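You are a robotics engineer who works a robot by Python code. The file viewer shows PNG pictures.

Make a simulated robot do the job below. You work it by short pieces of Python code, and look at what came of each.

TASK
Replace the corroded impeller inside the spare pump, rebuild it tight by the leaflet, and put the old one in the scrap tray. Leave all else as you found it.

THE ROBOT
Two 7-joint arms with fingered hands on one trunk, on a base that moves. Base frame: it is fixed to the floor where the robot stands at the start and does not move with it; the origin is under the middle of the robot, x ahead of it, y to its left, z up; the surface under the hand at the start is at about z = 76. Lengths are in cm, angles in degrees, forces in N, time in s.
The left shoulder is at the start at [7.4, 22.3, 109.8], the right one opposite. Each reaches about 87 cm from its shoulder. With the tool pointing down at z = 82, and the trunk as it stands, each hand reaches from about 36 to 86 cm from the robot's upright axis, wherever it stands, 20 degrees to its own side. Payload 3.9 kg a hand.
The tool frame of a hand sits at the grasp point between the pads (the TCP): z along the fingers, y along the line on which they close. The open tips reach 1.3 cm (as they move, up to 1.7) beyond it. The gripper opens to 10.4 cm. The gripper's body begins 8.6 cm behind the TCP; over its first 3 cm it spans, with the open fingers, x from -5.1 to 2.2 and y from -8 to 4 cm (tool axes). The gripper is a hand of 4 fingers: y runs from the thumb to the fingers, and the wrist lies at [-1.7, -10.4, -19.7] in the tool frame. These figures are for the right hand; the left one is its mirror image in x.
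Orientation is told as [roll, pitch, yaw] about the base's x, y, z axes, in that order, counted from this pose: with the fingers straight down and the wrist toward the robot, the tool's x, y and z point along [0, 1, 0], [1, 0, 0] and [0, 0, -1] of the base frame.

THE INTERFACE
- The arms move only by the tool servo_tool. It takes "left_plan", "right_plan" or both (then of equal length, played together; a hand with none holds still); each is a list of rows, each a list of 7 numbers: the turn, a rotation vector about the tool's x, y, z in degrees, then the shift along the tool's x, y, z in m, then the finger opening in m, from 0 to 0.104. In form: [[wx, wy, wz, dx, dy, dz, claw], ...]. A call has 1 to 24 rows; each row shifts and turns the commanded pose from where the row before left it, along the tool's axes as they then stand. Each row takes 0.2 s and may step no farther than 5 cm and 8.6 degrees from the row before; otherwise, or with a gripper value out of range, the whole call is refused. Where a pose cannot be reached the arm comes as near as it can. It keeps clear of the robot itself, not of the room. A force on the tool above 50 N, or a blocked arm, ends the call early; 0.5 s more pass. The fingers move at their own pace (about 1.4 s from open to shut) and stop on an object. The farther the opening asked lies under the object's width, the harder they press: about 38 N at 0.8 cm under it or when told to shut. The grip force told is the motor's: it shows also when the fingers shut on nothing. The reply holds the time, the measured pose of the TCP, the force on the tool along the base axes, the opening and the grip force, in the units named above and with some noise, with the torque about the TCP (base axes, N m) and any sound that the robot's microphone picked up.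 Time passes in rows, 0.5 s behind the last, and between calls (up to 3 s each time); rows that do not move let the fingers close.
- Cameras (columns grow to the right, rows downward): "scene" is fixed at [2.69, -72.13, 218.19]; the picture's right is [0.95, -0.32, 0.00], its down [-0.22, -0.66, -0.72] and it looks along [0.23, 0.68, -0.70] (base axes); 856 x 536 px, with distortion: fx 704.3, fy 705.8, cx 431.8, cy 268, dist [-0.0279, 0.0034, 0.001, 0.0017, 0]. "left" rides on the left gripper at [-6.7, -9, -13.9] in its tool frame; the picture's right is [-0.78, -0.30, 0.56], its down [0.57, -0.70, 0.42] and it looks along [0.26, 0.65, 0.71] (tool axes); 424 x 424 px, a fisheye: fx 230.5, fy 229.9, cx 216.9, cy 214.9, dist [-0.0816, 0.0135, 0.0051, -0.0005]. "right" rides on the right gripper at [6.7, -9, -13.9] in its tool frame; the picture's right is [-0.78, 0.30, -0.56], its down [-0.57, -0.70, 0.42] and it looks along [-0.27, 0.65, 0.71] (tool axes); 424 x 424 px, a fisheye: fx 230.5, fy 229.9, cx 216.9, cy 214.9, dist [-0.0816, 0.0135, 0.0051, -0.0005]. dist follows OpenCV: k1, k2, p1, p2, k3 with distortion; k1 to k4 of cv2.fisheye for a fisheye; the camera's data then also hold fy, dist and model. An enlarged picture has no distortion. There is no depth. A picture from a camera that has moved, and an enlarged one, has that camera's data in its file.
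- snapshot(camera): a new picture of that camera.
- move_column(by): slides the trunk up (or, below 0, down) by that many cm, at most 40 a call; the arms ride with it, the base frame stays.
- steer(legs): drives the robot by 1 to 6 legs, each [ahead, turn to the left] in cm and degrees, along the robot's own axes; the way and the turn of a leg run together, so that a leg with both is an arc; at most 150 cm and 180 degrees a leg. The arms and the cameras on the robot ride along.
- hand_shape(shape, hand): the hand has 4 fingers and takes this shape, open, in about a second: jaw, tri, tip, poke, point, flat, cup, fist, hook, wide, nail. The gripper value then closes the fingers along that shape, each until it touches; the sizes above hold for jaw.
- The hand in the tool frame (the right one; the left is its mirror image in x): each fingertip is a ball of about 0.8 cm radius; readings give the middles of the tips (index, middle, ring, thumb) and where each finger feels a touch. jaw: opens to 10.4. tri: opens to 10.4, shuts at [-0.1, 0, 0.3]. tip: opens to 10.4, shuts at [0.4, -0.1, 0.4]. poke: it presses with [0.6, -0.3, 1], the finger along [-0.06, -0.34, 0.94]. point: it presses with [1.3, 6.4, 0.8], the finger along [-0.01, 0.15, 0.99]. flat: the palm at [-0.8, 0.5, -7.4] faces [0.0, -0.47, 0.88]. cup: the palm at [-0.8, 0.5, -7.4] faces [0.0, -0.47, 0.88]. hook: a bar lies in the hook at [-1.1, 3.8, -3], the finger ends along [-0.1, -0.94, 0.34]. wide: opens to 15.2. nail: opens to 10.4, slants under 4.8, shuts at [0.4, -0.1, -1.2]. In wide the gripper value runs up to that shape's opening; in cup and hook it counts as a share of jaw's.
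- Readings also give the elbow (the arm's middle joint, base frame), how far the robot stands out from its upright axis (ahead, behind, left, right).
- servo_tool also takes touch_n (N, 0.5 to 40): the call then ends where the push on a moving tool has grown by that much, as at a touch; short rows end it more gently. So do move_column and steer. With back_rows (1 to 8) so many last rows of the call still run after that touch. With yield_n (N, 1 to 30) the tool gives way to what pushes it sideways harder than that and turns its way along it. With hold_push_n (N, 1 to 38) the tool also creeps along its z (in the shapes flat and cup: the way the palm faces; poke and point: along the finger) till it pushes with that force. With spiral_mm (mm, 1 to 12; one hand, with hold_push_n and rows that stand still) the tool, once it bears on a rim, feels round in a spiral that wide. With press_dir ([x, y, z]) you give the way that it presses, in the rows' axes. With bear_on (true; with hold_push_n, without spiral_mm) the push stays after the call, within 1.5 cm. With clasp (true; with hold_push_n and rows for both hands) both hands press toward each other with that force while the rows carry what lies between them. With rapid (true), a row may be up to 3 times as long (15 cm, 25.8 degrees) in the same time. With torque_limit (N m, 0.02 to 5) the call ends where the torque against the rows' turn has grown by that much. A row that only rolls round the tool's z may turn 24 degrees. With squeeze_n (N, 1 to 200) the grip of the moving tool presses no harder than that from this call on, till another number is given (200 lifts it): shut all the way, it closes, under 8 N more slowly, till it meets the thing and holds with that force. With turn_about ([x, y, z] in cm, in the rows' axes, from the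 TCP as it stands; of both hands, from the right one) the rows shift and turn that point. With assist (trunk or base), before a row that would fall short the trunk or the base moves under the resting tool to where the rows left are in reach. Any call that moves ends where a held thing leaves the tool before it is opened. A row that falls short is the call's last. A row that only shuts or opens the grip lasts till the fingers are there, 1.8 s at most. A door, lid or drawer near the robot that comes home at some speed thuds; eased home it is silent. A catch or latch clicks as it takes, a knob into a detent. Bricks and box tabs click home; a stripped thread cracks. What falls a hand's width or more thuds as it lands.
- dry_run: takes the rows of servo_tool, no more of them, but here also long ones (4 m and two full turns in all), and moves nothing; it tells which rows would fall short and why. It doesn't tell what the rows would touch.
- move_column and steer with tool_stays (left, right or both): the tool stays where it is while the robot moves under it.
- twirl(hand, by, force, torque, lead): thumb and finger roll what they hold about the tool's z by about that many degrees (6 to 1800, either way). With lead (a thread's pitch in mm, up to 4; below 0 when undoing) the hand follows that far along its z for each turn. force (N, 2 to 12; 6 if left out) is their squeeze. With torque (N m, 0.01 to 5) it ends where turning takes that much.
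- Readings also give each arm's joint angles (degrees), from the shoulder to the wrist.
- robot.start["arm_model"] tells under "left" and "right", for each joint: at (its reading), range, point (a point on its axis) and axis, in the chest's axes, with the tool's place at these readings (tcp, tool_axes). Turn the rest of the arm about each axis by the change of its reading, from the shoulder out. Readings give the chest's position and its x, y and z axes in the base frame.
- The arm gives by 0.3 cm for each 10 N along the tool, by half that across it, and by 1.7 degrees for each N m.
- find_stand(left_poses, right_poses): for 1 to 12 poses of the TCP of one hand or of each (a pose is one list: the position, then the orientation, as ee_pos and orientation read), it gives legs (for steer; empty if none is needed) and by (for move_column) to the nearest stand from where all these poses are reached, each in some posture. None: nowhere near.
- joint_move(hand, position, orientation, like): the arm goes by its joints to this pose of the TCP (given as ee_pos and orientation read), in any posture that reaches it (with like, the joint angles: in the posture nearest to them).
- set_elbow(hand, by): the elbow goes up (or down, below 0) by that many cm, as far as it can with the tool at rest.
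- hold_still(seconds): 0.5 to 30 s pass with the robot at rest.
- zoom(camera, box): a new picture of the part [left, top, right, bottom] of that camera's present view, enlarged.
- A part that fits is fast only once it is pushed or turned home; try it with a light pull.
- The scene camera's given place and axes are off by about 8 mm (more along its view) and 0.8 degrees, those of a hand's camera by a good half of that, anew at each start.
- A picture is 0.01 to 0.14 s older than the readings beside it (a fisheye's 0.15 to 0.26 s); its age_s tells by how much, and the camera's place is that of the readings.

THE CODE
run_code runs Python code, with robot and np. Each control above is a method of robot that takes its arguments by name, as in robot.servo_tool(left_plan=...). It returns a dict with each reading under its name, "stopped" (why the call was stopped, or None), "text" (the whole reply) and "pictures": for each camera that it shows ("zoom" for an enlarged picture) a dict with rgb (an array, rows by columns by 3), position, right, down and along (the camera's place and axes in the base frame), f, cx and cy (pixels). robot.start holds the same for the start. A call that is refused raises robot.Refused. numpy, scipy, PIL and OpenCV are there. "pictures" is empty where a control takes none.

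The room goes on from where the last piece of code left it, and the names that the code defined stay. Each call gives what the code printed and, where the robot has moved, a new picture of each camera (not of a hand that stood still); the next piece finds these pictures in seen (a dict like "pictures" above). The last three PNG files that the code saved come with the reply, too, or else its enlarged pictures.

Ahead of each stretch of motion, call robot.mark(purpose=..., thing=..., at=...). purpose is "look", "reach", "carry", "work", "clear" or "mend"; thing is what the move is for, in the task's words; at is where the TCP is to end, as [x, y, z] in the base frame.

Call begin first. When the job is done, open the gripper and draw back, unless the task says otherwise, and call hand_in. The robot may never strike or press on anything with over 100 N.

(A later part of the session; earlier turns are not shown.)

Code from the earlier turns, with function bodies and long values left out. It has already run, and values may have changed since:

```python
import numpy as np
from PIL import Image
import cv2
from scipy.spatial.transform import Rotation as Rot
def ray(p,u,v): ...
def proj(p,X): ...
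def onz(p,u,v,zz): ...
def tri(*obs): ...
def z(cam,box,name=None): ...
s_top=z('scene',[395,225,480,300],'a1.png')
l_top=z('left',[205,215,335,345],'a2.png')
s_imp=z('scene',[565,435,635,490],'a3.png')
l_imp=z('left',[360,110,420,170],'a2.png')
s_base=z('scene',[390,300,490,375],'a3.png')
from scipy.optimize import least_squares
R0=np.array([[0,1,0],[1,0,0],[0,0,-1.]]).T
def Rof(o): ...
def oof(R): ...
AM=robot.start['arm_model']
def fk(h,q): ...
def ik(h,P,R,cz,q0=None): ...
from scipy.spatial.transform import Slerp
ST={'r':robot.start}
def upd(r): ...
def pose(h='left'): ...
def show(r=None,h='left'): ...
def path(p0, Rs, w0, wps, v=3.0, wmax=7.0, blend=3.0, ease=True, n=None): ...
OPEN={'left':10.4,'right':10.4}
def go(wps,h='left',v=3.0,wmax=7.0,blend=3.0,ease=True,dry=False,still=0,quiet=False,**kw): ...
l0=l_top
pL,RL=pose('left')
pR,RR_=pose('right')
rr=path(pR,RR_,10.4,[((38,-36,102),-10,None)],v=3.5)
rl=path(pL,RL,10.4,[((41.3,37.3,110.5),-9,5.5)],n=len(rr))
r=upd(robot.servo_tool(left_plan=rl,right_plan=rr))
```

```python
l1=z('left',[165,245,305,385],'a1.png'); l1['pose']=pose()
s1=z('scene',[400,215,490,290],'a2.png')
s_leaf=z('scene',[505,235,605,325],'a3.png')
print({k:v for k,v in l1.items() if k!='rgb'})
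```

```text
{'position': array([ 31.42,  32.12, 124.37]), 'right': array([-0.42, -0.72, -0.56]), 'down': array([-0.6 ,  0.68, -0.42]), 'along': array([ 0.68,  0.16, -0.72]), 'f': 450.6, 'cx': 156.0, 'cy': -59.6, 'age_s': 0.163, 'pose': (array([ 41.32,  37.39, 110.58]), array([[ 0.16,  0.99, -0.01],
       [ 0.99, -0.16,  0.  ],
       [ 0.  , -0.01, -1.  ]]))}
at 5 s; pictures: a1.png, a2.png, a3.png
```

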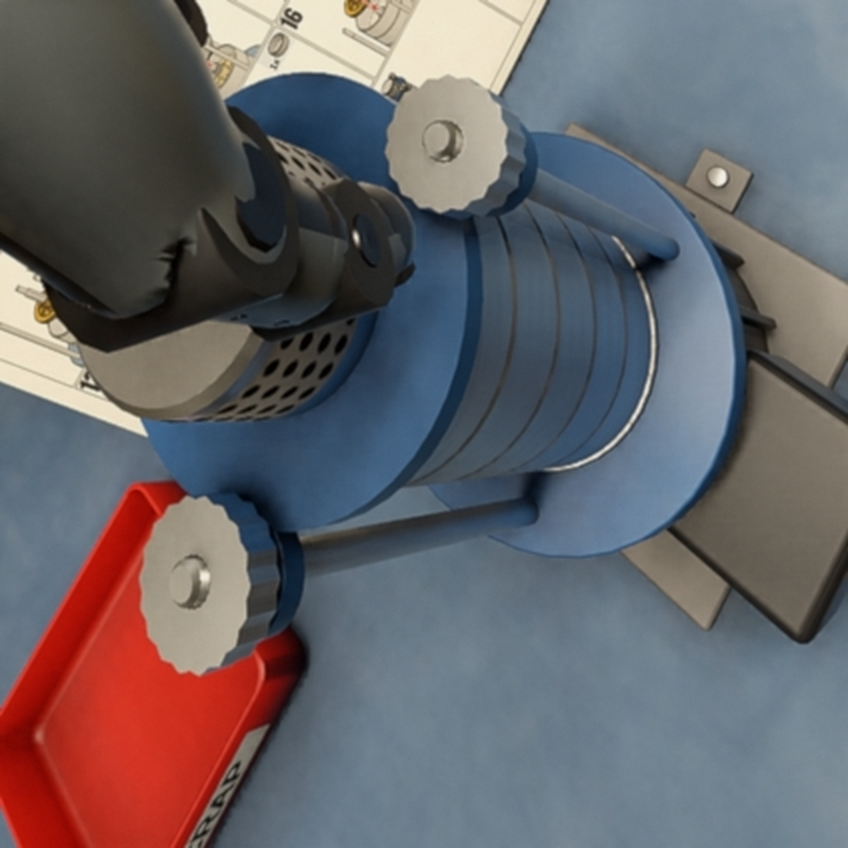

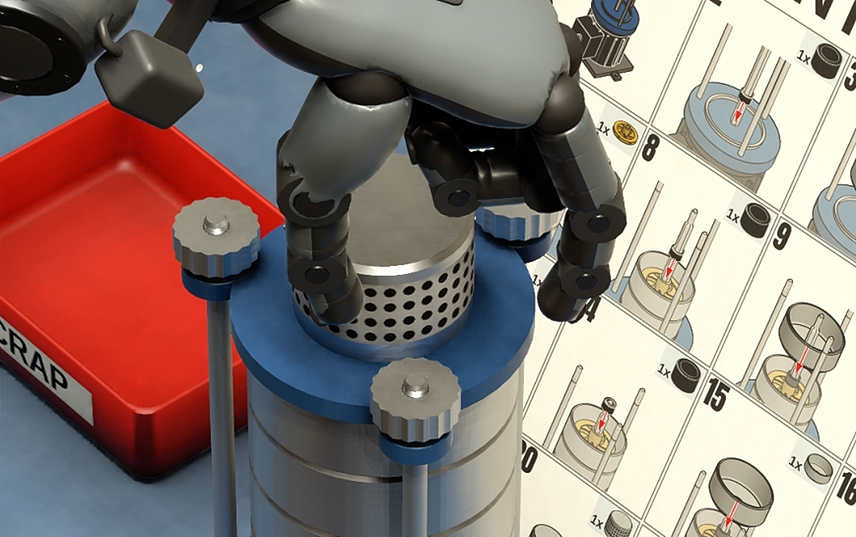

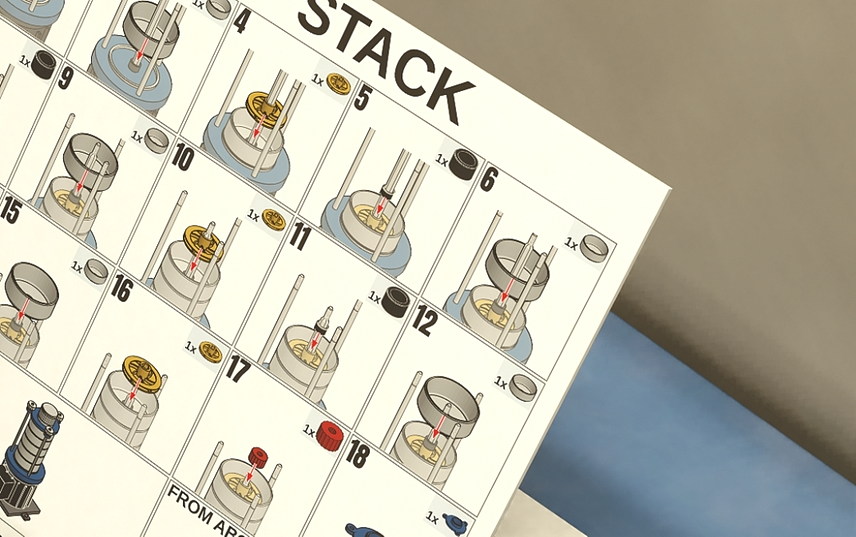

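```python
l0['pose']=(np.array(robot.start['left_ee_pos']),Rof(robot.start['left_orientation']))
l_imp['pose']=l0['pose']
for p in (l0,l1,l_imp): p['cam']='left'
for p in (s_top,s1,s_base,s_imp): p['cam']='scene'
def z(cam,box,name=None):
    p=robot.zoom(camera=cam,box=[float(b) for b in box])['pictures']['zoom'];p['cam']=cam
    if cam!='scene': p['pose']=pose(cam)
    if name:
        im=Image.fromarray(p['rgb'])
        if cam!='scene': im=im.resize((848,848),Image.LANCZOS)
        im.save(name)
    return p
CAL={'scene':np.zeros(6),'left':np.zeros(6)}
def cor(p,cal=None):
    c=(cal or CAL)[p['cam']];q=dict(p)
    A=np.array([p['right'],p['down'],p['along']],float).T
    q['position']=p['position']+A@c[:3]
    A2=A@Rot.from_rotvec(np.radians(c[3:])).as_matrix()
    q['right'],q['down'],q['along']=A2.T
    return q
def D2(p,u,v): return (u/2-.25,v/2-.25) if p['cam']!='scene' else (u,v)
OBS=[];KN=[]
def ob(p,name,u,v,s=1.0): OBS.append((p,name,*D2(p,u,v),s))
def tipw(i,r=None,h='left'):
    r=r or ST['r'];return np.array(r[h+'_ee_pos'])+Rof(r[h+'_orientation'])@np.array(r[h+'_fingertips'][i])
def kn(p,X,u,v,s): KN.append((p,np.array(X),*D2(p,u,v),s))
ob(l0,'C',557,181);ob(l0,'B',139,146);ob(l0,'bolt',728,296)
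ob(l1,'C',437,138);ob(l1,'A',185,579);ob(l1,'bolt',717,176)
ob(s_top,'A',269,148);ob(s_top,'B',570,112);ob(s_top,'C',468,311);ob(s_base,'bolt',575,401)
ob(l_imp,'imp',315,463);ob(s_imp,'imp',414,236)
kn(s1,tipw(3),338,300,.2);kn(s1,tipw(0),560,298,.2)
PT={'A':np.array([37.6,47.4,104.7]),'B':np.array([48.4,46.1,104.7]),'C':np.array([41.3,37.1,104.7]),'bolt':np.array([46,35,77.]),'imp':np.array([64,-5,78.])}
FIX=[]
def ba(verbose=True):
    names=sorted({o[1] for o in OBS})
    for n in names:
        if n not in PT: PT[n]=tri(*[(cor(o[0]),o[2],o[3]) for o in OBS if o[1]==n])[0]
    x0=np.r_[CAL['scene'],CAL['left'],np.concatenate([PT[n] for n in names])]
    def res(p,X,u,v,cal):
        q=cor(p,cal);o,d=ray(q,u,v);e=(X-o)-((X-o)@d)*d
        return np.array([e@q['right'],e@q['down']]),np.linalg.norm(X-o)
    def f(x,pr=False):
        cal={'scene':x[:6],'left':x[6:12]};P={n:x[12+3*i:15+3*i] for i,n in enumerate(names)}
        out=[x[:3]/.8,x[3:6]/.6,x[6:9]/.35,x[9:12]/.35]
        for p,n,u,v,s in OBS:
            e,dd=res(p,P[n],u,v,cal);sg=s*(0.06 if p['cam']=='scene' else 0.03+dd*.0015)
            out.append(e/sg)
            if pr: print(p['cam'],n,e)
        for p,X,u,v,s in KN:
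            e,dd=res(p,X,u,v,cal);out.append(e/s)
            if pr: print('known',p['cam'],e)
        a,b,c=P['A'],P['B'],P['C'];L=[np.linalg.norm(a-b),np.linalg.norm(b-c),np.linalg.norm(a-c)]
        out.append(np.array([a[2]-b[2],a[2]-c[2],L[0]-L[1],L[0]-L[2]])/.02)
        for n,k,val,s in FIX: out.append([(P[n][k]-val)/s])
        return np.concatenate(out)
    s=least_squares(f,x0);x=s.x
    sd=np.sqrt(np.diag(np.linalg.inv(s.jac.T@s.jac)))
    CAL['scene'],CAL['left']=x[:6],x[6:12]
    if verbose>1: f(x,True)
    for i,n in enumerate(names): PT[n]=x[12+3*i:15+3*i];print(n,PT[n],sd[12+3*i:15+3*i])
    print(CAL,'cost',s.cost); c=(PT['A']+PT['B']+PT['C'])/3
    print('axis',c,'r',np.linalg.norm(PT['A']-c),'angles',[round(np.degrees(np.arctan2(*(PT[k]-c)[1::-1])),1) for k in 'ABC'])
ba(2)
from PIL import ImageDraw
def draw(p,pts,name,circ=None):
    k=1 if p['cam']=='scene' else 2
    im=Image.fromarray(p['rgb']); im=im.resize((im.width*k,im.height*k),Image.LANCZOS);d=ImageDraw.Draw(im);q=cor(p)
    for X in pts:
        u,v=proj(q,X)[0]*k+(k-1)/2;d.line([u-4,v,u+4,v],fill=(0,255,0));d.line([u,v-4,u,v+4],fill=(0,255,0))
    for c in circ or []:
        a=np.linspace(0,2*np.pi,73)
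        if len(c)==3:
            dd=np.array(c[0])-q['position'];dd/=np.linalg.norm(dd);e1=np.cross(dd,q['down']);e1/=np.linalg.norm(e1);e2=np.cross(dd,e1)
        else: e1,e2=np.array([1,0,0]),np.array([0,1,0])
        uv=proj(q,np.array(c[0])+c[1]*(np.outer(np.cos(a),e1)+np.outer(np.sin(a),e2)))*k+(k-1)/2
        for u,v in uv: d.ellipse([u-.8,v-.8,u+.8,v+.8],fill=(255,0,255))
    im.save(name)
lt=z('left',[180,195,280,325])
draw(lt,[tipw(0),tipw(3)],'a1.png',[(tipw(0),.8,1),(tipw(3),.8,1)])
draw(s1,[tipw(0),tipw(3)],'a2.png',[(tipw(0),.8,1),(tipw(3),.8,1)])
```

```text
left C [-0.02 -0.02]
left B [ 0.03 -0.01]
left bolt [ 0.04 -0.04]
left C [-0.    0.02]
left A [-0.01 -0.  ]
left bolt [-0.    0.07]
scene A [-0.02  0.01]
scene B [ 0.   -0.01]
scene C [0.01 0.01]
scene bolt [ 0.01 -0.  ]
left imp [-0.04 -0.03]
scene imp [-0.01  0.  ]
known scene [-0.05 -0.08]
known scene [0.06 0.02]
A [ 36.28  46.33 106.88] [0.16 0.31 0.3 ]
B [ 46.3   44.87 106.88] [0.19 0.31 0.3 ]
C [ 40.02  36.93 106.88] [0.17 0.27 0.3 ]
bolt [44.08 34.5  76.72] [0.25 0.32 0.52]
imp [63.03 -3.95 77.94] [0.42 0.32 0.56]
{'scene': array([-0.47,  0.02, -0.2 ,  0.16, -0.44,  0.06]), 'left': array([-0.01, -0.06, -0.12, -0.04,  0.11, -0.25])} cost 1.8946322828021467
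axis [ 40.87  42.71 106.88] r 5.841289501181901 angles [np.float64(141.7), np.float64(21.7), np.float64(-98.3)]
at 5 s; pictures: a1.png, a2.png
```

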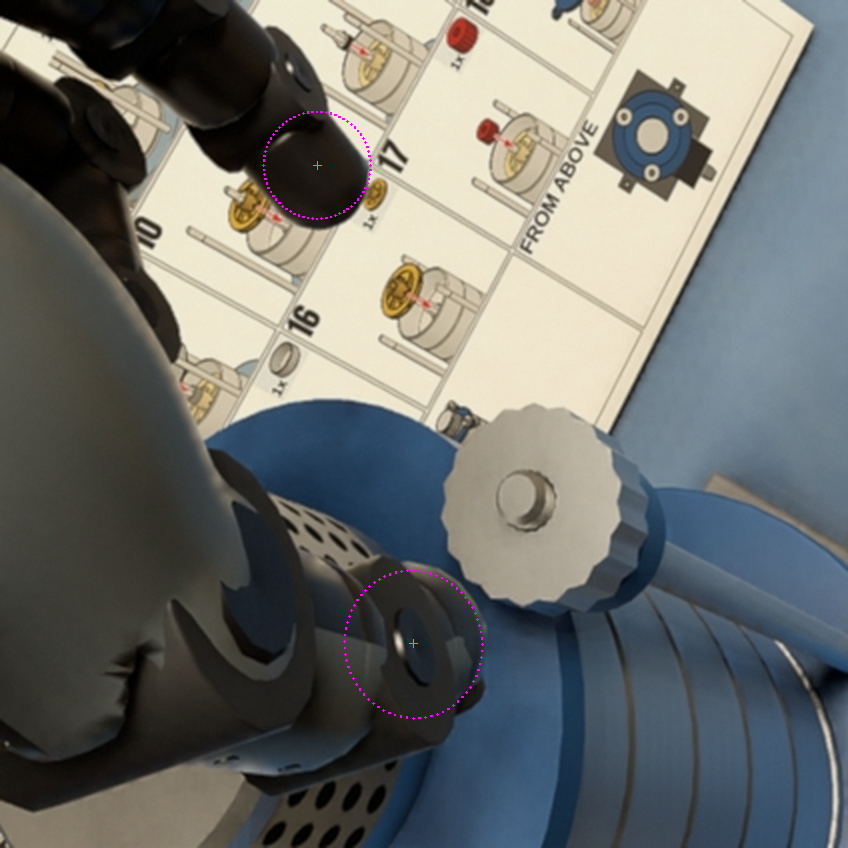

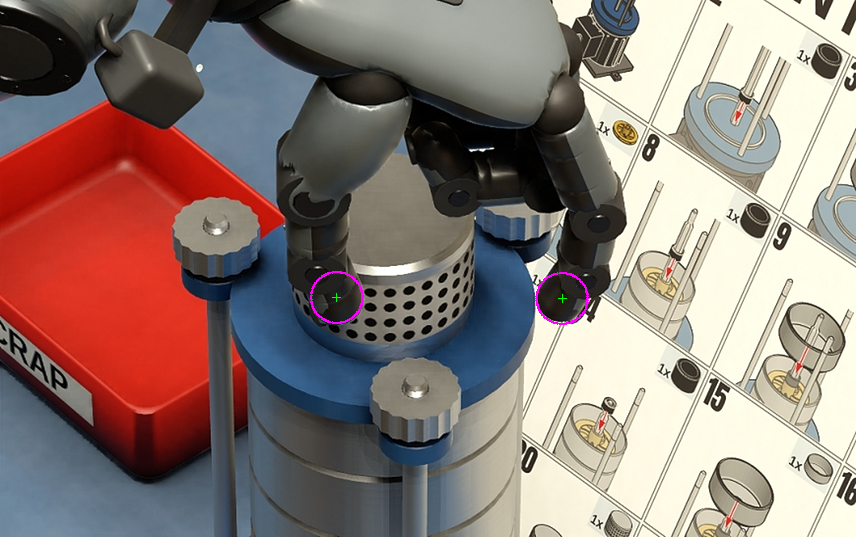

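```python
def fitc(p,uvs,ctr):
    # horizontal circle about known axis: fit z and r
    q=cor(p)
    f=lambda x:[np.linalg.norm(onz(q,*D2(p,u,v),x[0])[:2]-ctr[:2])-x[1] for u,v in uvs]
    s=least_squares(f,[ctr[2],3.]);return s.x,np.abs(s.fun).max().round(2)
AX=(PT['A']+PT['B']+PT['C'])/3
print('nut top',fitc(lt,[(445,515),(540,405),(620,500),(530,603),(470,430),(600,570)],PT['C']))
print('strainer top',fitc(s_top,[(349,140),(436,82),(523,140),(436,195)],AX))
print('strainer top l0',fitc(l0,[(136,270),(265,130),(386,260),(260,405)],AX))
print('cover top',fitc(s_top,[(286,232),(588,228),(400,332),(330,301),(550,292)],AX))
print('cover top l1',fitc(l1,[(310,73),(467,300),(400,470),(160,455)],AX))
for v in (411,473): print('chamber line',fitc(s_top,[(437,v),(305,v-100 if v==411 else v-103)],AX))
circ=[((*AX[:2],zz),rr) for zz,rr in [(109.0,2.75),(105.0,4.8),(104.0,4.8),(101,4.4),(98,4.4),(95,4.4),(92,4.4),(89,4.4)]]+[((*PT['C'][:2],zz),1.35) for zz in (106.5,105.5)]
draw(l1,[],'a1.png',circ);draw(s_top,[],'a2.png',circ)
```

```text
nut top (array([106.54,   1.46]), np.float64(0.07))
strainer top (array([109.11,   2.77]), np.float64(0.06))
strainer top l0 (array([109.23,   2.82]), np.float64(0.04))
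cover top (array([105.15,   4.93]), np.float64(0.12))
cover top l1 (array([105.05,   5.05]), np.float64(0.01))
chamber line (array([101.  ,   4.38]), np.float64(0.0))
chamber line (array([83.94, 12.48]), np.float64(3.12))
at 5 s; pictures: a1.png, a2.png
```

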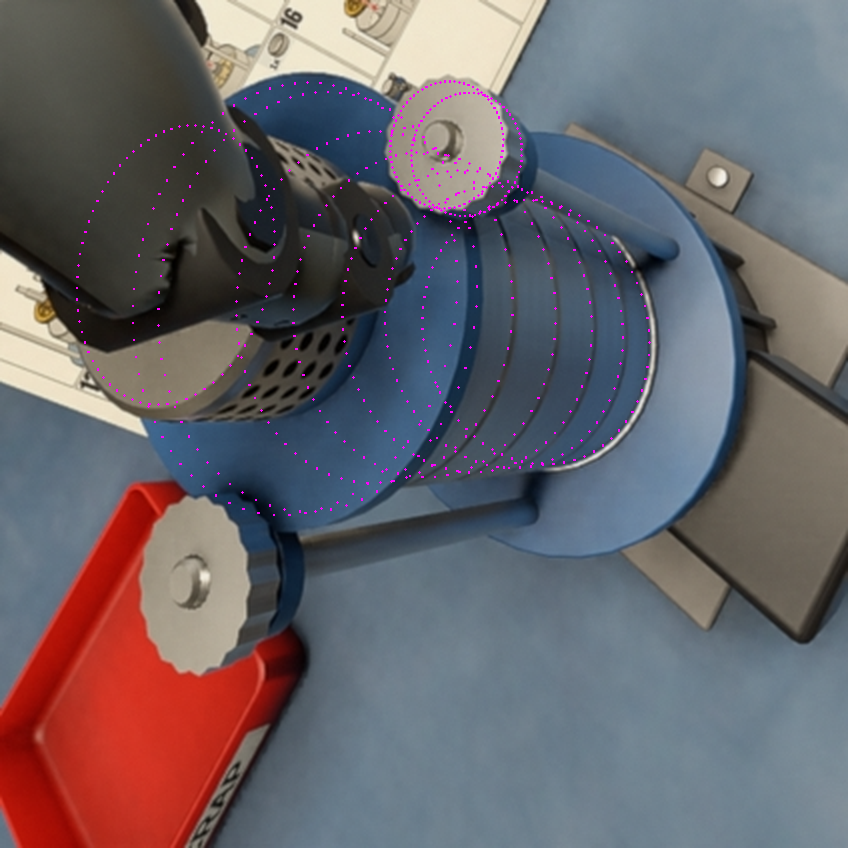

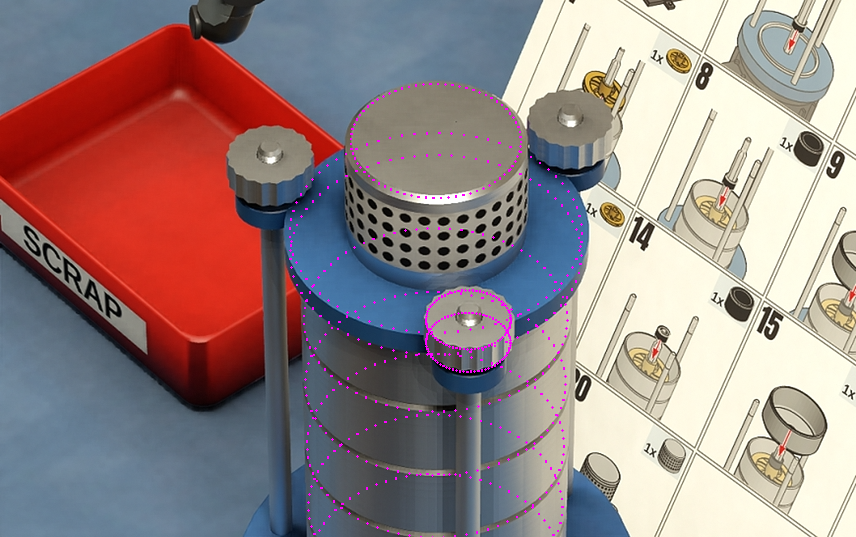

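```python
TIPC=np.array([-0.42,-0.05,0.38])
def tcp_for(X,yaw,off=TIPC): return np.array(X,float)-Rof([0,0,yaw])@off
yC=-2
g=tcp_for([*PT['C'][:2],106.1],yC);print(g)
robot.mark(purpose='reach',thing='front thumb nut',at=g.tolist())
go([(g+[0,0,2.2],yC,4.8),(g,yC,4.6)],v=1.2,touch_n=4)
print(ST['r']['left_fingertips'])
l2=z('left',[180,190,280,320],'a1.png');s2=z('scene',[405,230,485,300],'a2.png')
draw(l2,[tipw(0),tipw(3),PT['C']],'a1.png',[(tipw(0),.8,1),(tipw(3),.8,1),((*PT['C'][:2],106.52),1.45)])
draw(s2,[tipw(0),tipw(3),PT['C']],'a2.png',[(tipw(0),.8,1),(tipw(3),.8,1)])
```

```text
[ 40.09  37.35 106.48]
t 7.0 pos [40.19, 37.23, 106.6] ori [0.0, -0.6, -2.2] F [0.8, 0.6, 4.2] T [0.07, -0.06, 0.02] w 4.67 gf 0.1 stop None
   > left_touch: [-, -, [3.25, 2.5, -2.6], -]
   > left joints allow a turn about the tool's z of: [120.0, -140.0]
[[-1.04, 3.0, 0.44], [1.08, -0.44, -4.5], [3.01, -0.74, -5.25], [0.01, -3.25, 0.26]]
at 7 s; pictures: scene, left, a1.png, a2.png
```

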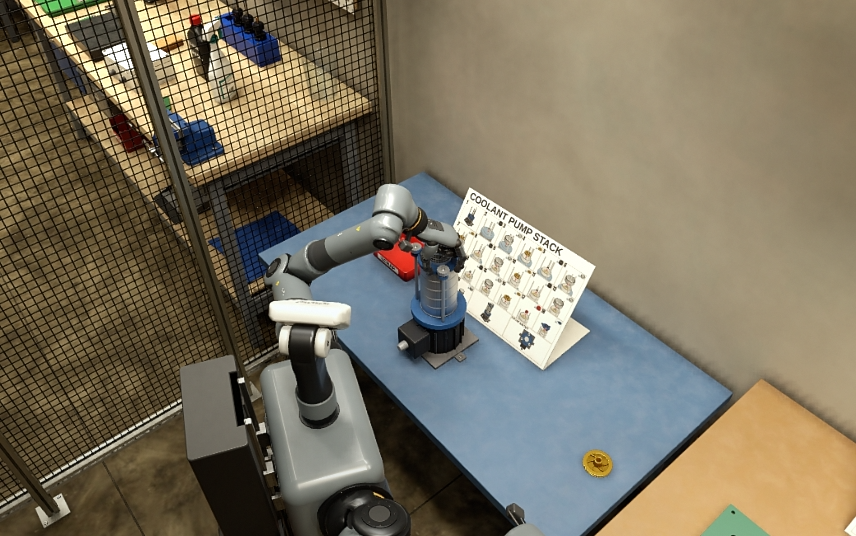

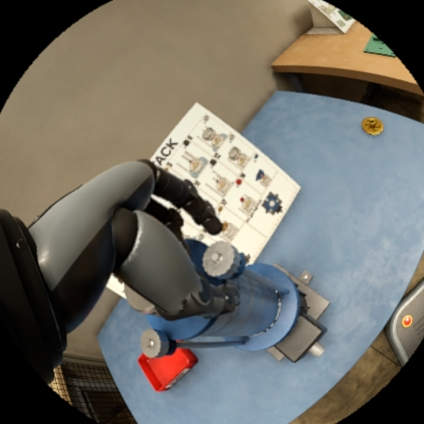

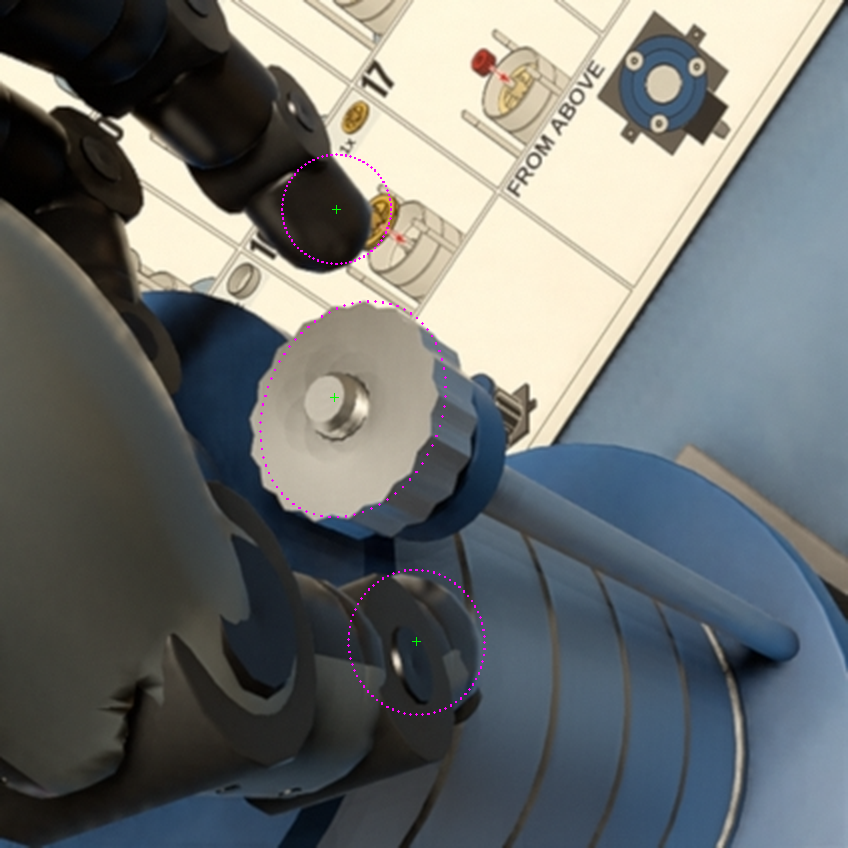

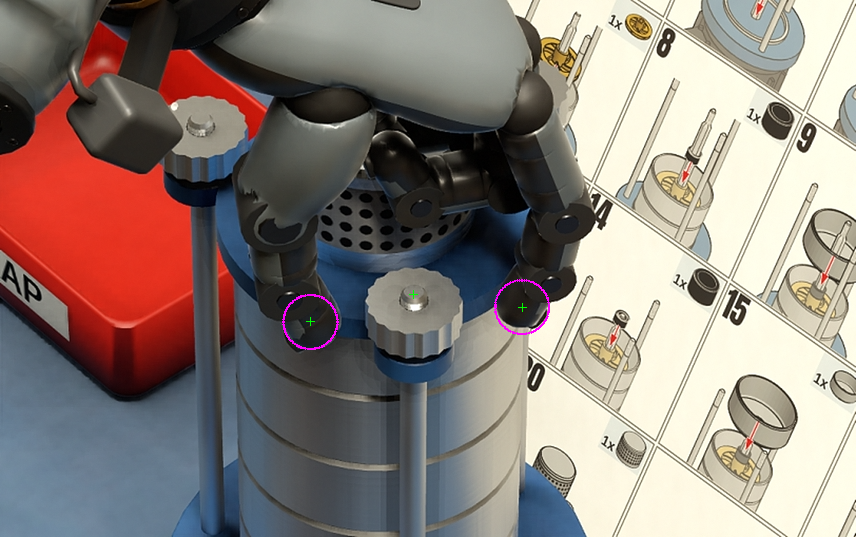

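```python
ob(l2,'C',326,398);ob(s2,'C',413,295)
ba()
yC=-17
g=tcp_for([*PT['C'][:2],PT['C'][2]-.8],yC);print(g)
robot.mark(purpose='reach',thing='front thumb nut',at=g.tolist())
r=go([(g,yC,4.2)],v=1.5,wmax=6,still=1)
if abs(r['left_wrist_force'][2])<2.5:
    robot.mark(purpose='work',thing='undo the front thumb nut',at=g.tolist())
    r=upd(robot.twirl(hand='left',by=-360,lead=-1.5,force=8));print(r['text'])
    l3=z('left',[180,190,280,320],'a1.png');s3=z('scene',[405,230,485,300],'a2.png')
```

```text
A [ 36.24  46.23 106.98] [0.16 0.29 0.29]
B [ 46.21  44.78 106.98] [0.18 0.3  0.29]
C [ 39.96  36.87 106.98] [0.16 0.27 0.29]
bolt [44.03 34.5  76.8 ] [0.25 0.32 0.51]
imp [62.96 -3.89 77.94] [0.41 0.32 0.56]
{'scene': array([-0.48, -0.02, -0.02,  0.15, -0.44,  0.09]), 'left': array([ 0.07, -0.09, -0.14, -0.07,  0.05, -0.18])} cost 2.730925913234376
axis [ 40.8   42.62 106.98] r 5.818020562804019 angles [np.float64(141.7), np.float64(21.7), np.float64(-98.3)]
[ 40.13  37.25 106.56]
t 8.4 pos [39.91, 37.32, 106.48] ori [-0.1, 0.1, -16.8] F [-0.1, -0.1, 2.7] T [0.07, -0.07, -0.01] w 4.23 gf 0.1 stop None
   > left_touch: [-, -, [3.32, 1.49, -2.64], -]
   > left joints allow a turn about the tool's z of: [100.0, -90.0]
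at 8 s; pictures: scene, left
```

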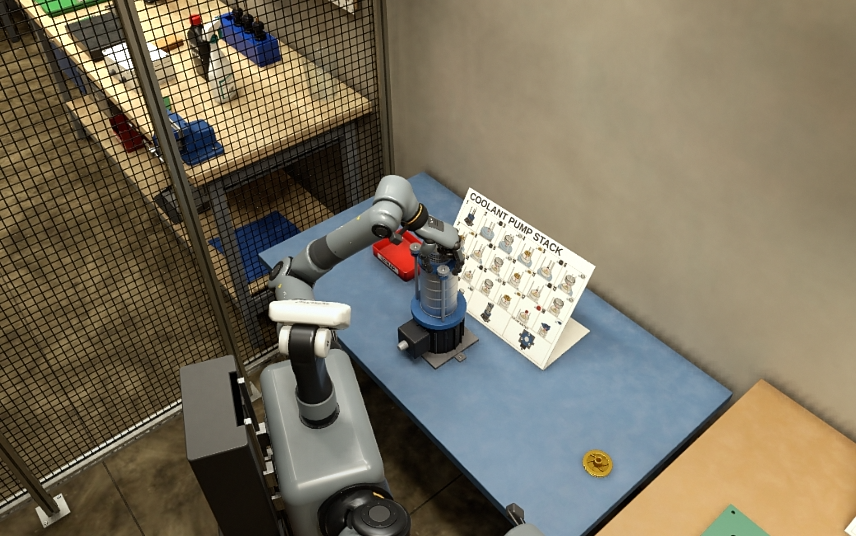

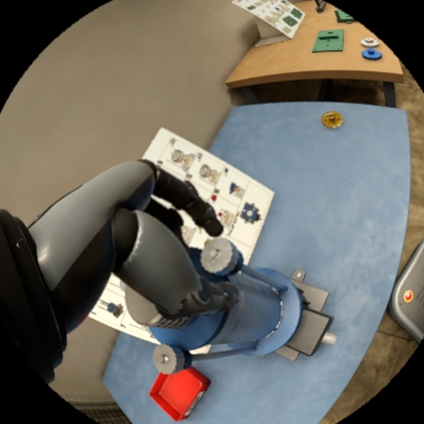

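```python
CMD={}
def go(wps,h='left',v=3.0,wmax=7.0,blend=3.0,ease=True,dry=False,still=0,quiet=False,meas=False,**kw):
    p,R=pose(h)
    if h in CMD and not meas: p,R=CMD[h]
    rows=path(p,R,OPEN[h],wps,v,wmax,blend,ease)
    rows+= [[0]*6+[rows[-1][6]]]*still
    if dry:
        r=robot.dry_run(**{h+'_plan':rows[:24]}); print(len(rows),r['text']); return r
    k=int(np.ceil(len(rows)/24));m=int(np.ceil(len(rows)/k))
    for i in range(0,len(rows),m):
        r=upd(robot.servo_tool(**{h+'_plan':rows[i:i+m]},**kw))
        if r['stopped']: break
    for w in rows:
        p=p+R@np.array(w[3:6])*100;R=R@Rot.from_rotvec(np.radians(w[:3])).as_matrix()
    OPEN[h]=rows[-1][6]*100
    if r['stopped'] or any(k in kw for k in ('hold_push_n','yield_n')): CMD.pop(h,None)
    else: CMD[h]=(p,R)
    if not quiet or r['stopped']:
        show(r,h)
        if h in CMD: print('   err',pose(h)[0]-p)
    return r
def show(r=None,h='left'):
    r=r or ST['r']
    print('t',r['time'],'pos',r[h+'_ee_pos'],'ori',r[h+'_orientation'],'F',r[h+'_wrist_force'],'T',r[h+'_wrist_torque'],'w',r[h+'_grip_width'],'gf',r[h+'_gripper_force'],'stop',r['stopped'])
    known=('time','left_','right_','trunk','robot x','stands','chest','at ','left joints allow','right joints allow')
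    for l in r['text'].split('\n'):
        if l and (not l.startswith(known) or 'touch' in l): print('   >',l)
RC=Rof([0,0,-14])@Rot.from_euler('y',3.5,degrees=True).as_matrix()
g=np.array([*PT['C'][:2],106.2])-RC@TIPC;print(g,oof(RC))
CMD['left']=(np.array([39.97,37.35,106.43]),Rof([0,0.3,-16.8]))
robot.mark(purpose='reach',thing='front thumb nut',at=g.tolist())
r=go([(g,RC,4.2)],v=1.5,wmax=6,still=1);print(r['left_fingertips'])
if abs(r['left_wrist_force'][2])<2:
    robot.mark(purpose='work',thing='undo the front thumb nut',at=g.tolist())
    r=upd(robot.twirl(hand='left',by=-360,lead=-1.5,force=8));CMD.pop('left',None);print(r['text'])
    l3=z('left',[180,190,280,320],'a1.png');s3=z('scene',[405,230,485,300],'a2.png')
```

```text
[ 40.11  37.24 106.6 ] [  3.5   0.  -14. ]
t 9.3 pos [40.09, 37.36, 106.41] ori [3.3, 0.0, -13.8] F [-0.9, 0.1, 0.1] T [-0.02, 0.01, 0.0] w 4.3 gf 0.1 stop None
   err [-0.02  0.12 -0.19]
[[-0.92, 2.8, 0.4], [1.13, -0.29, -4.65], [3.04, -0.7, -5.41], [-0.03, -3.01, 0.26]]
time: 24.8
left_ee_pos: [40.01, 37.05, 106.52]
left_orientation: [3.0, 1.6, -37.3]
left_wrist_force: [-0.2, -1.3, -0.4]
left_wrist_torque: [-0.01, 0.0, 0.02]
left_grip_width: 2.1
left_gripper_force: 8.0
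left_shape: tip
left_fingertips: [[-0.81, 1.71, 0.42], [1.07, -0.16, -5.88], [3.06, -0.43, -6.43], [0.0, -1.95, 0.31]]
left_touch: [[-0.67, 1.3, 0.33], -, -, [-0.04, -1.3, 0.37]]
left_joint angles: [-5.9, 71.8, 46.9, 130.6, 102.0, -96.8, -3.4]
left_elbow: [7.04, 50.45, 102.52]
right_ee_pos: [38.07, -35.92, 101.92]
right_orientation: [0.1, -0.2, -10.0]
right_wrist_force: [-0.2, 0.3, -0.5]
right_wrist_torque: [-0.01, 0.01, -0.01]
right_grip_width: 10.35
right_gripper_force: 0.0
right_shape: jaw
right_fingertips: [[1.23, 5.93, 0.25], [-1.07, 6.01, 0.38], [-3.54, 5.91, 0.02], [0.05, -6.06, 0.1]]
right_joint angles: [79.3, 144.3, -72.7, 135.0, -76.4, 53.9, -156.2]
right_elbow: [-5.43, -44.23, 122.49]
trunk travel left (down, up): [-55.2, 38.8]
robot x, y, heading: [-0.19, -0.16, 0.1]
stands out: [45.7, 23.5, 57.6, 51.8]
chest position: [0.08, -0.12, 109.91]
chest axes: [[1.0, 0.0, -0.0001], [0.0, 1.0, 0.0002], [0.0001, -0.0002, 1.0]]
heard: pop
fingers rolled: 0.0
strokes: 1
stopped: it has come off its thread and is still held
at 25 s; pictures: scene, left, a1.png, a2.png
```

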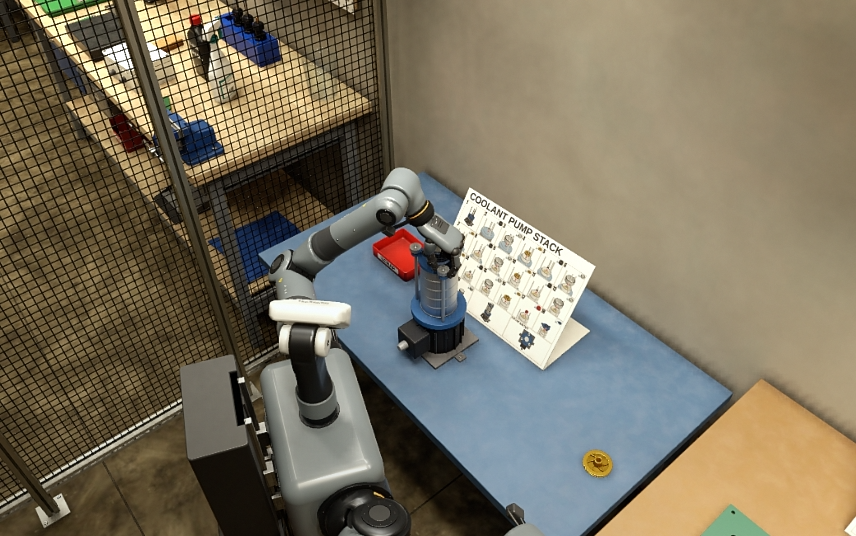

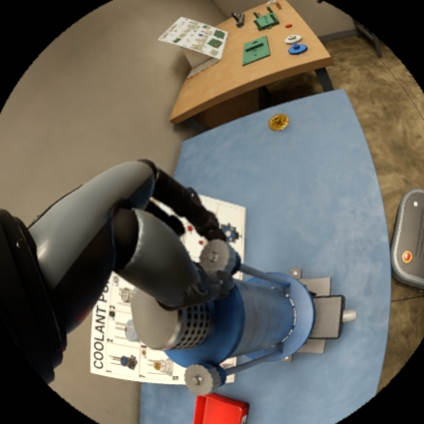

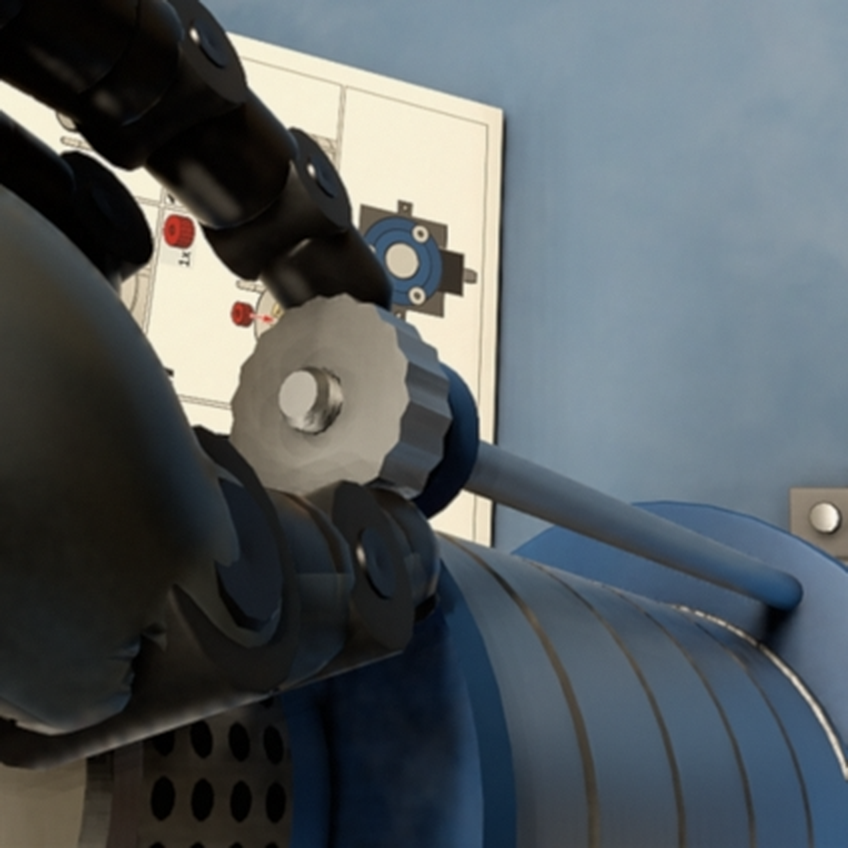

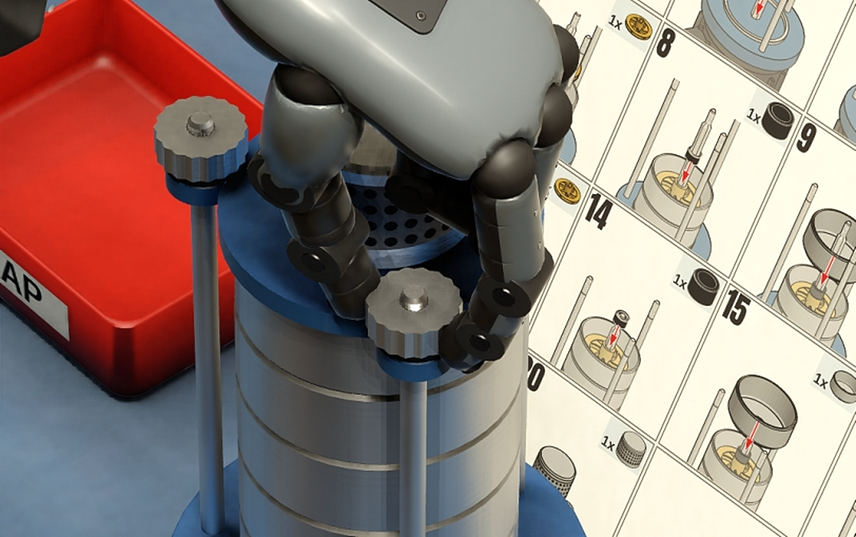

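```python
l4=z('left',[110,270,250,410]);s4=z('scene',[410,230,475,285]);l5=z('left',[80,290,220,424],'a3.png')
ob(l3,'C',299,397)
AX=(PT['A']+PT['B']+PT['C'])/3
circ=[((*AX[:2],zz),rr) for zz,rr in [(109.25,2.8),(109.0,3.0),(106.0,3.0),(105.15,5.0)]]+[((*PT[k][:2],zz),1.45) for zz in (106.6,) for k in 'AC']
draw(l4,[PT['A'],PT['C']],'a1.png',circ);draw(s4,[PT['A'],PT['C']],'a2.png',circ)
```

```text
at 25 s; pictures: a3.png, a1.png, a2.png
```

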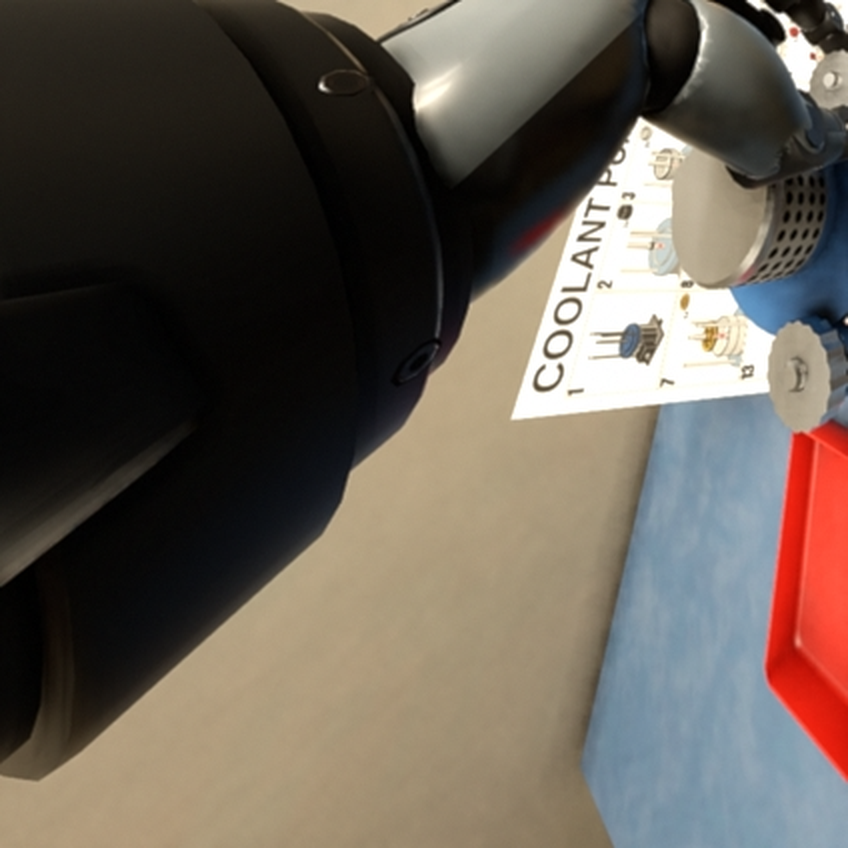

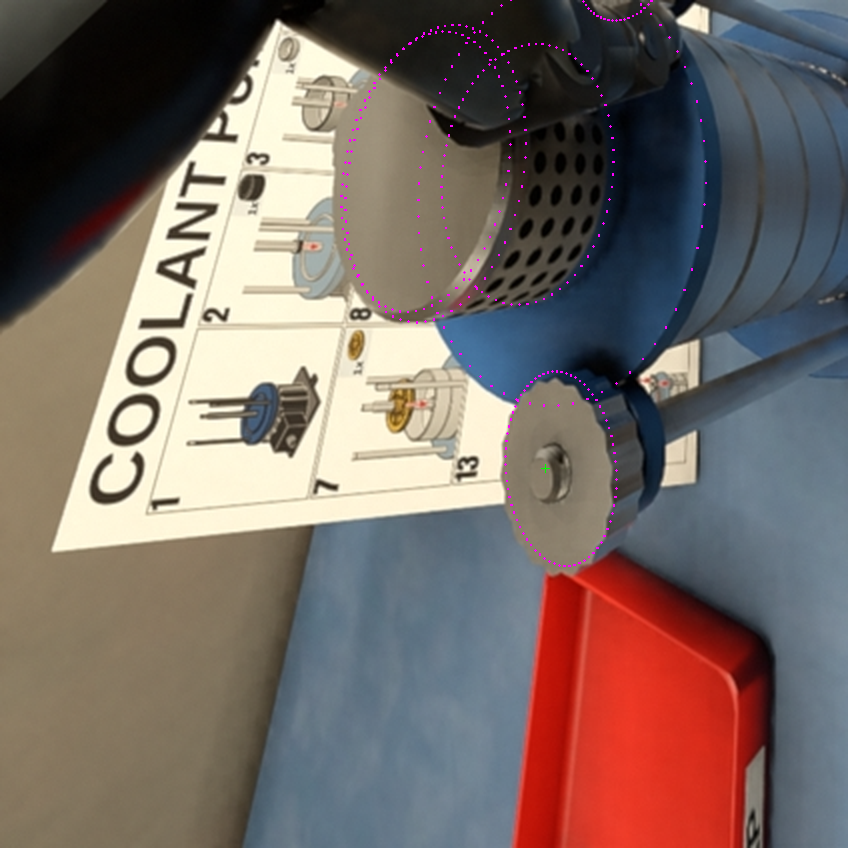

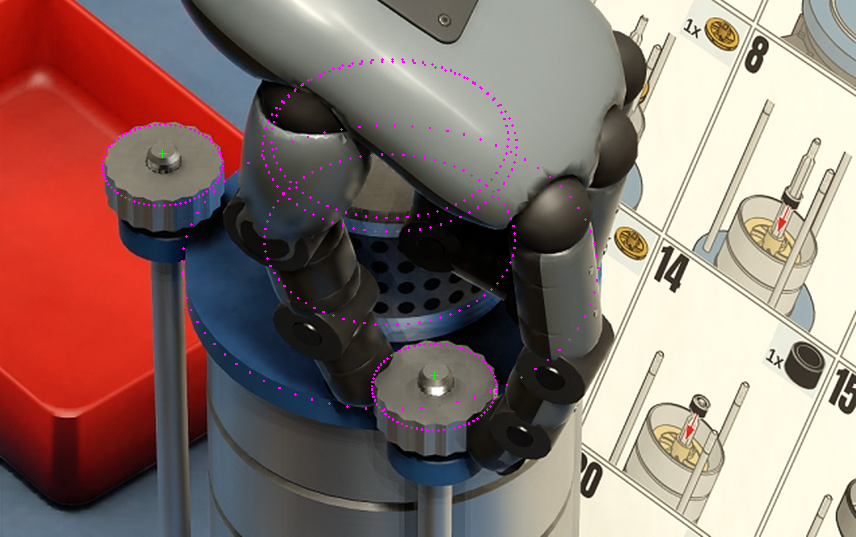

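```python
a=Image.fromarray(s2['rgb'][150:400,290:490]).resize((600,750),Image.LANCZOS);b=Image.fromarray(s3['rgb'][150:400,290:490]).resize((600,750),Image.LANCZOS)
im=Image.new('RGB',(1200,750));im.paste(a,(0,0));im.paste(b,(600,0))
d=ImageDraw.Draw(im)
for y in (285,360,450): d.line([0,y,1200,y],fill=(255,0,0))
im.save('a1.png')
```

```text
at 25 s; pictures: a1.png
```

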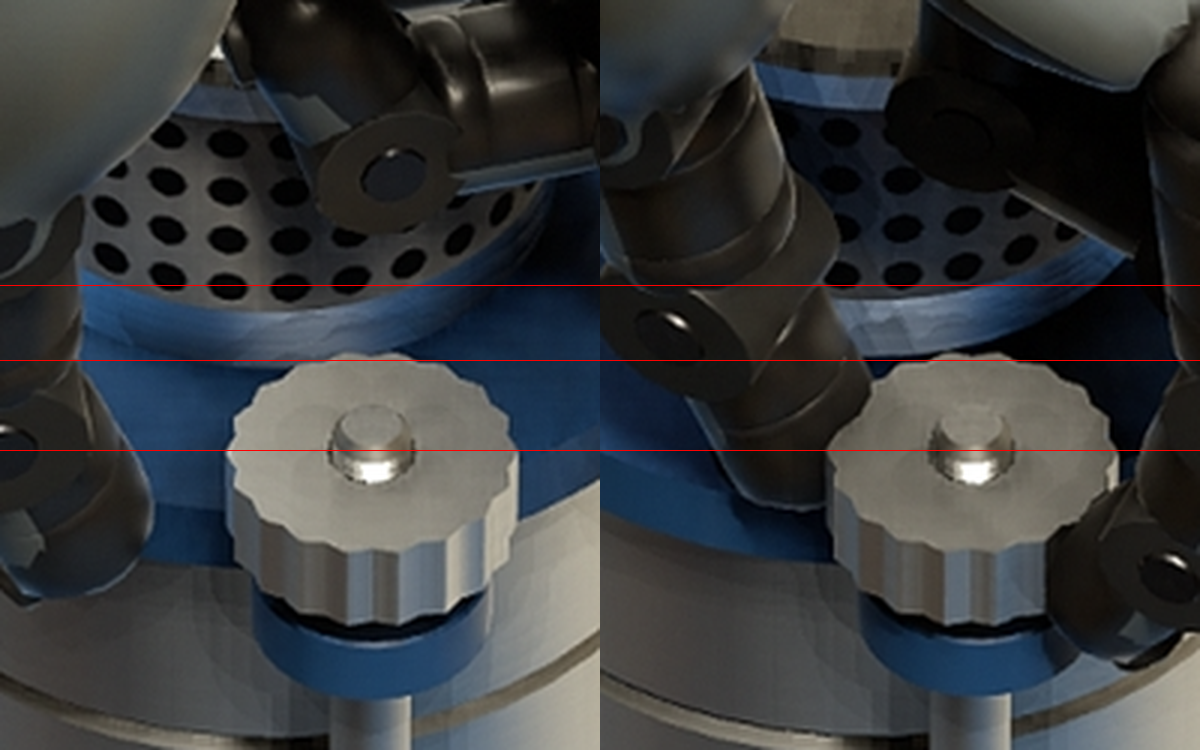

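```python
ob(l4,'A',543,474)
ba()
sc=robot.snapshot(camera='scene')['pictures']['scene'];sc['cam']='scene'
def topdown(p,x0,x1,y0,y1,zz,k=7,name='a1.png',marks=[]):
    q=cor(p);xs=np.arange(x1,x0,-1/k);ys=np.arange(y1,y0,-1/k)
    X,Y=np.meshgrid(xs,ys,indexing='ij');uv=proj(q,np.stack([X.ravel(),Y.ravel(),np.full(X.size,zz)],1)).astype(np.float32)
    im=Image.fromarray(cv2.remap(p['rgb'],uv[:,0].reshape(X.shape),uv[:,1].reshape(X.shape),cv2.INTER_CUBIC));d=ImageDraw.Draw(im)
    for x in range(int(x0),int(x1)+1):
        if x%10==0: d.line([0,(x1-x)*k,im.width,(x1-x)*k],fill=(255,255,255));d.text((2,(x1-x)*k),'x%d'%x,fill=(255,255,0))
    for y in range(int(y0),int(y1)+1):
        if y%10==0: d.line([(y1-y)*k,0,(y1-y)*k,im.height],fill=(255,255,255));d.text(((y1-y)*k+2,2),'y%d'%y,fill=(255,255,0))
    for n,(x,y),rr in marks: d.ellipse([(y1-y-rr)*k,(x1-x-rr)*k,(y1-y+rr)*k,(x1-x+rr)*k],outline=(255,0,255));d.text(((y1-y)*k-8,(x1-x)*k-5),n,fill=(255,255,0))
    im.save(name)
topdown(sc,0,105,-25,100,76)
```

```text
A [ 36.21  46.15 107.06] [0.1  0.12 0.2 ]
B [ 46.18  44.7  107.06] [0.11 0.12 0.2 ]
C [ 39.94  36.79 107.06] [0.1 0.1 0.2]
bolt [44.01 34.43 76.89] [0.19 0.2  0.43]
imp [62.94 -3.92 78.  ] [0.35 0.27 0.48]
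{'scene': array([-0.49,  0.  , -0.06,  0.16, -0.44,  0.09]), 'left': array([ 0.09, -0.13, -0.13, -0.06,  0.09, -0.18])} cost 3.5208882013936065
axis [ 40.78  42.54 107.06] r 5.818871359011146 angles [np.float64(141.7), np.float64(21.7), np.float64(-98.3)]
at 25 s; pictures: a1.png
```

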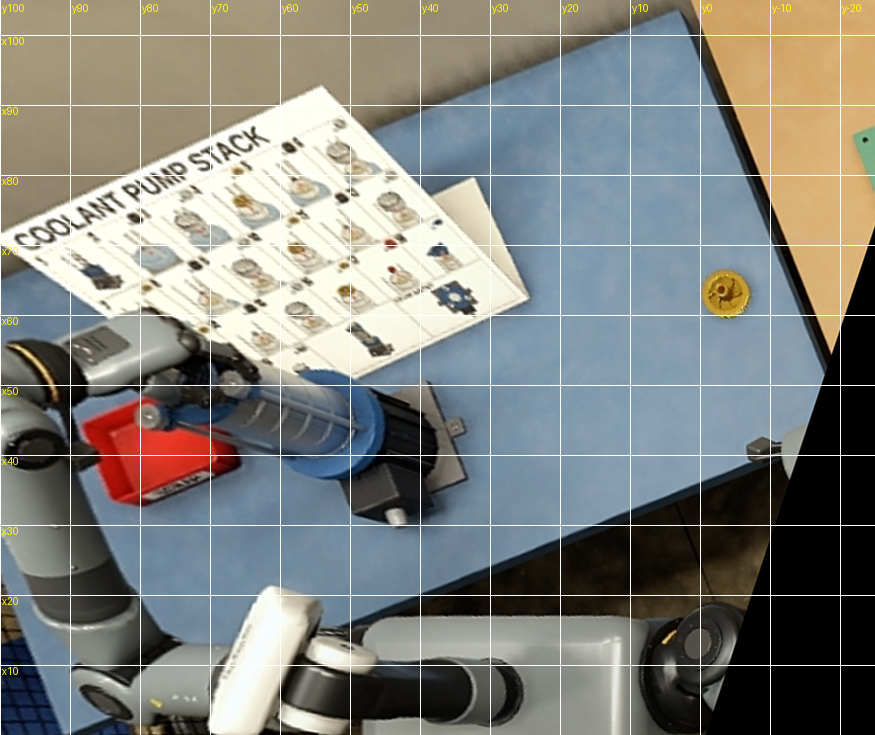

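```python
AX=(PT['A']+PT['B']+PT['C'])/3
p,R=pose();OPEN['left']=2.4
gs=tcp_for([*AX[:2],108.1],0,np.array([-0.52,-0.08,0.33]));print(gs)
robot.mark(purpose='mend',thing='strainer',at=gs.tolist())
go([(p+[0,0,.05],R,3.8)],v=.03,ease=False,quiet=True)
r=go([((40.0,36.8,112.0),-22,5.0),(gs+[0,0,4],0,8.4),(gs,0,8.2)],v=1.5,blend=1.6)
print(r['left_fingertips'])
l6=z('left',[150,170,330,350]);s6=z('scene',[405,220,485,290])
circ=[((*AX[:2],zz),rr) for zz,rr in [(109.5,2.8),(105.8,3.0),(105.2,5.0)]]+[(tipw(0),.8,1),(tipw(3),.8,1)]
draw(l6,[PT['A'],PT['B'],PT['C']],'a1.png',circ);draw(s6,[PT['A'],PT['B'],PT['C']],'a2.png',circ)
```

```text
[ 40.86  43.06 108.43]
t 29.5 pos [40.79, 43.05, 108.23] ori [0.0, -0.1, 0.0] F [0.8, 0.0, 0.6] T [-0.01, 0.02, -0.01] w 8.25 gf 0.1 stop None
   err [-0.07 -0.01 -0.2 ]
[[-1.09, 4.15, 0.64], [1.12, -0.4, -4.8], [3.04, -0.69, -5.59], [0.1, -4.24, 0.4]]
at 29 s; pictures: scene, left, a1.png, a2.png
```

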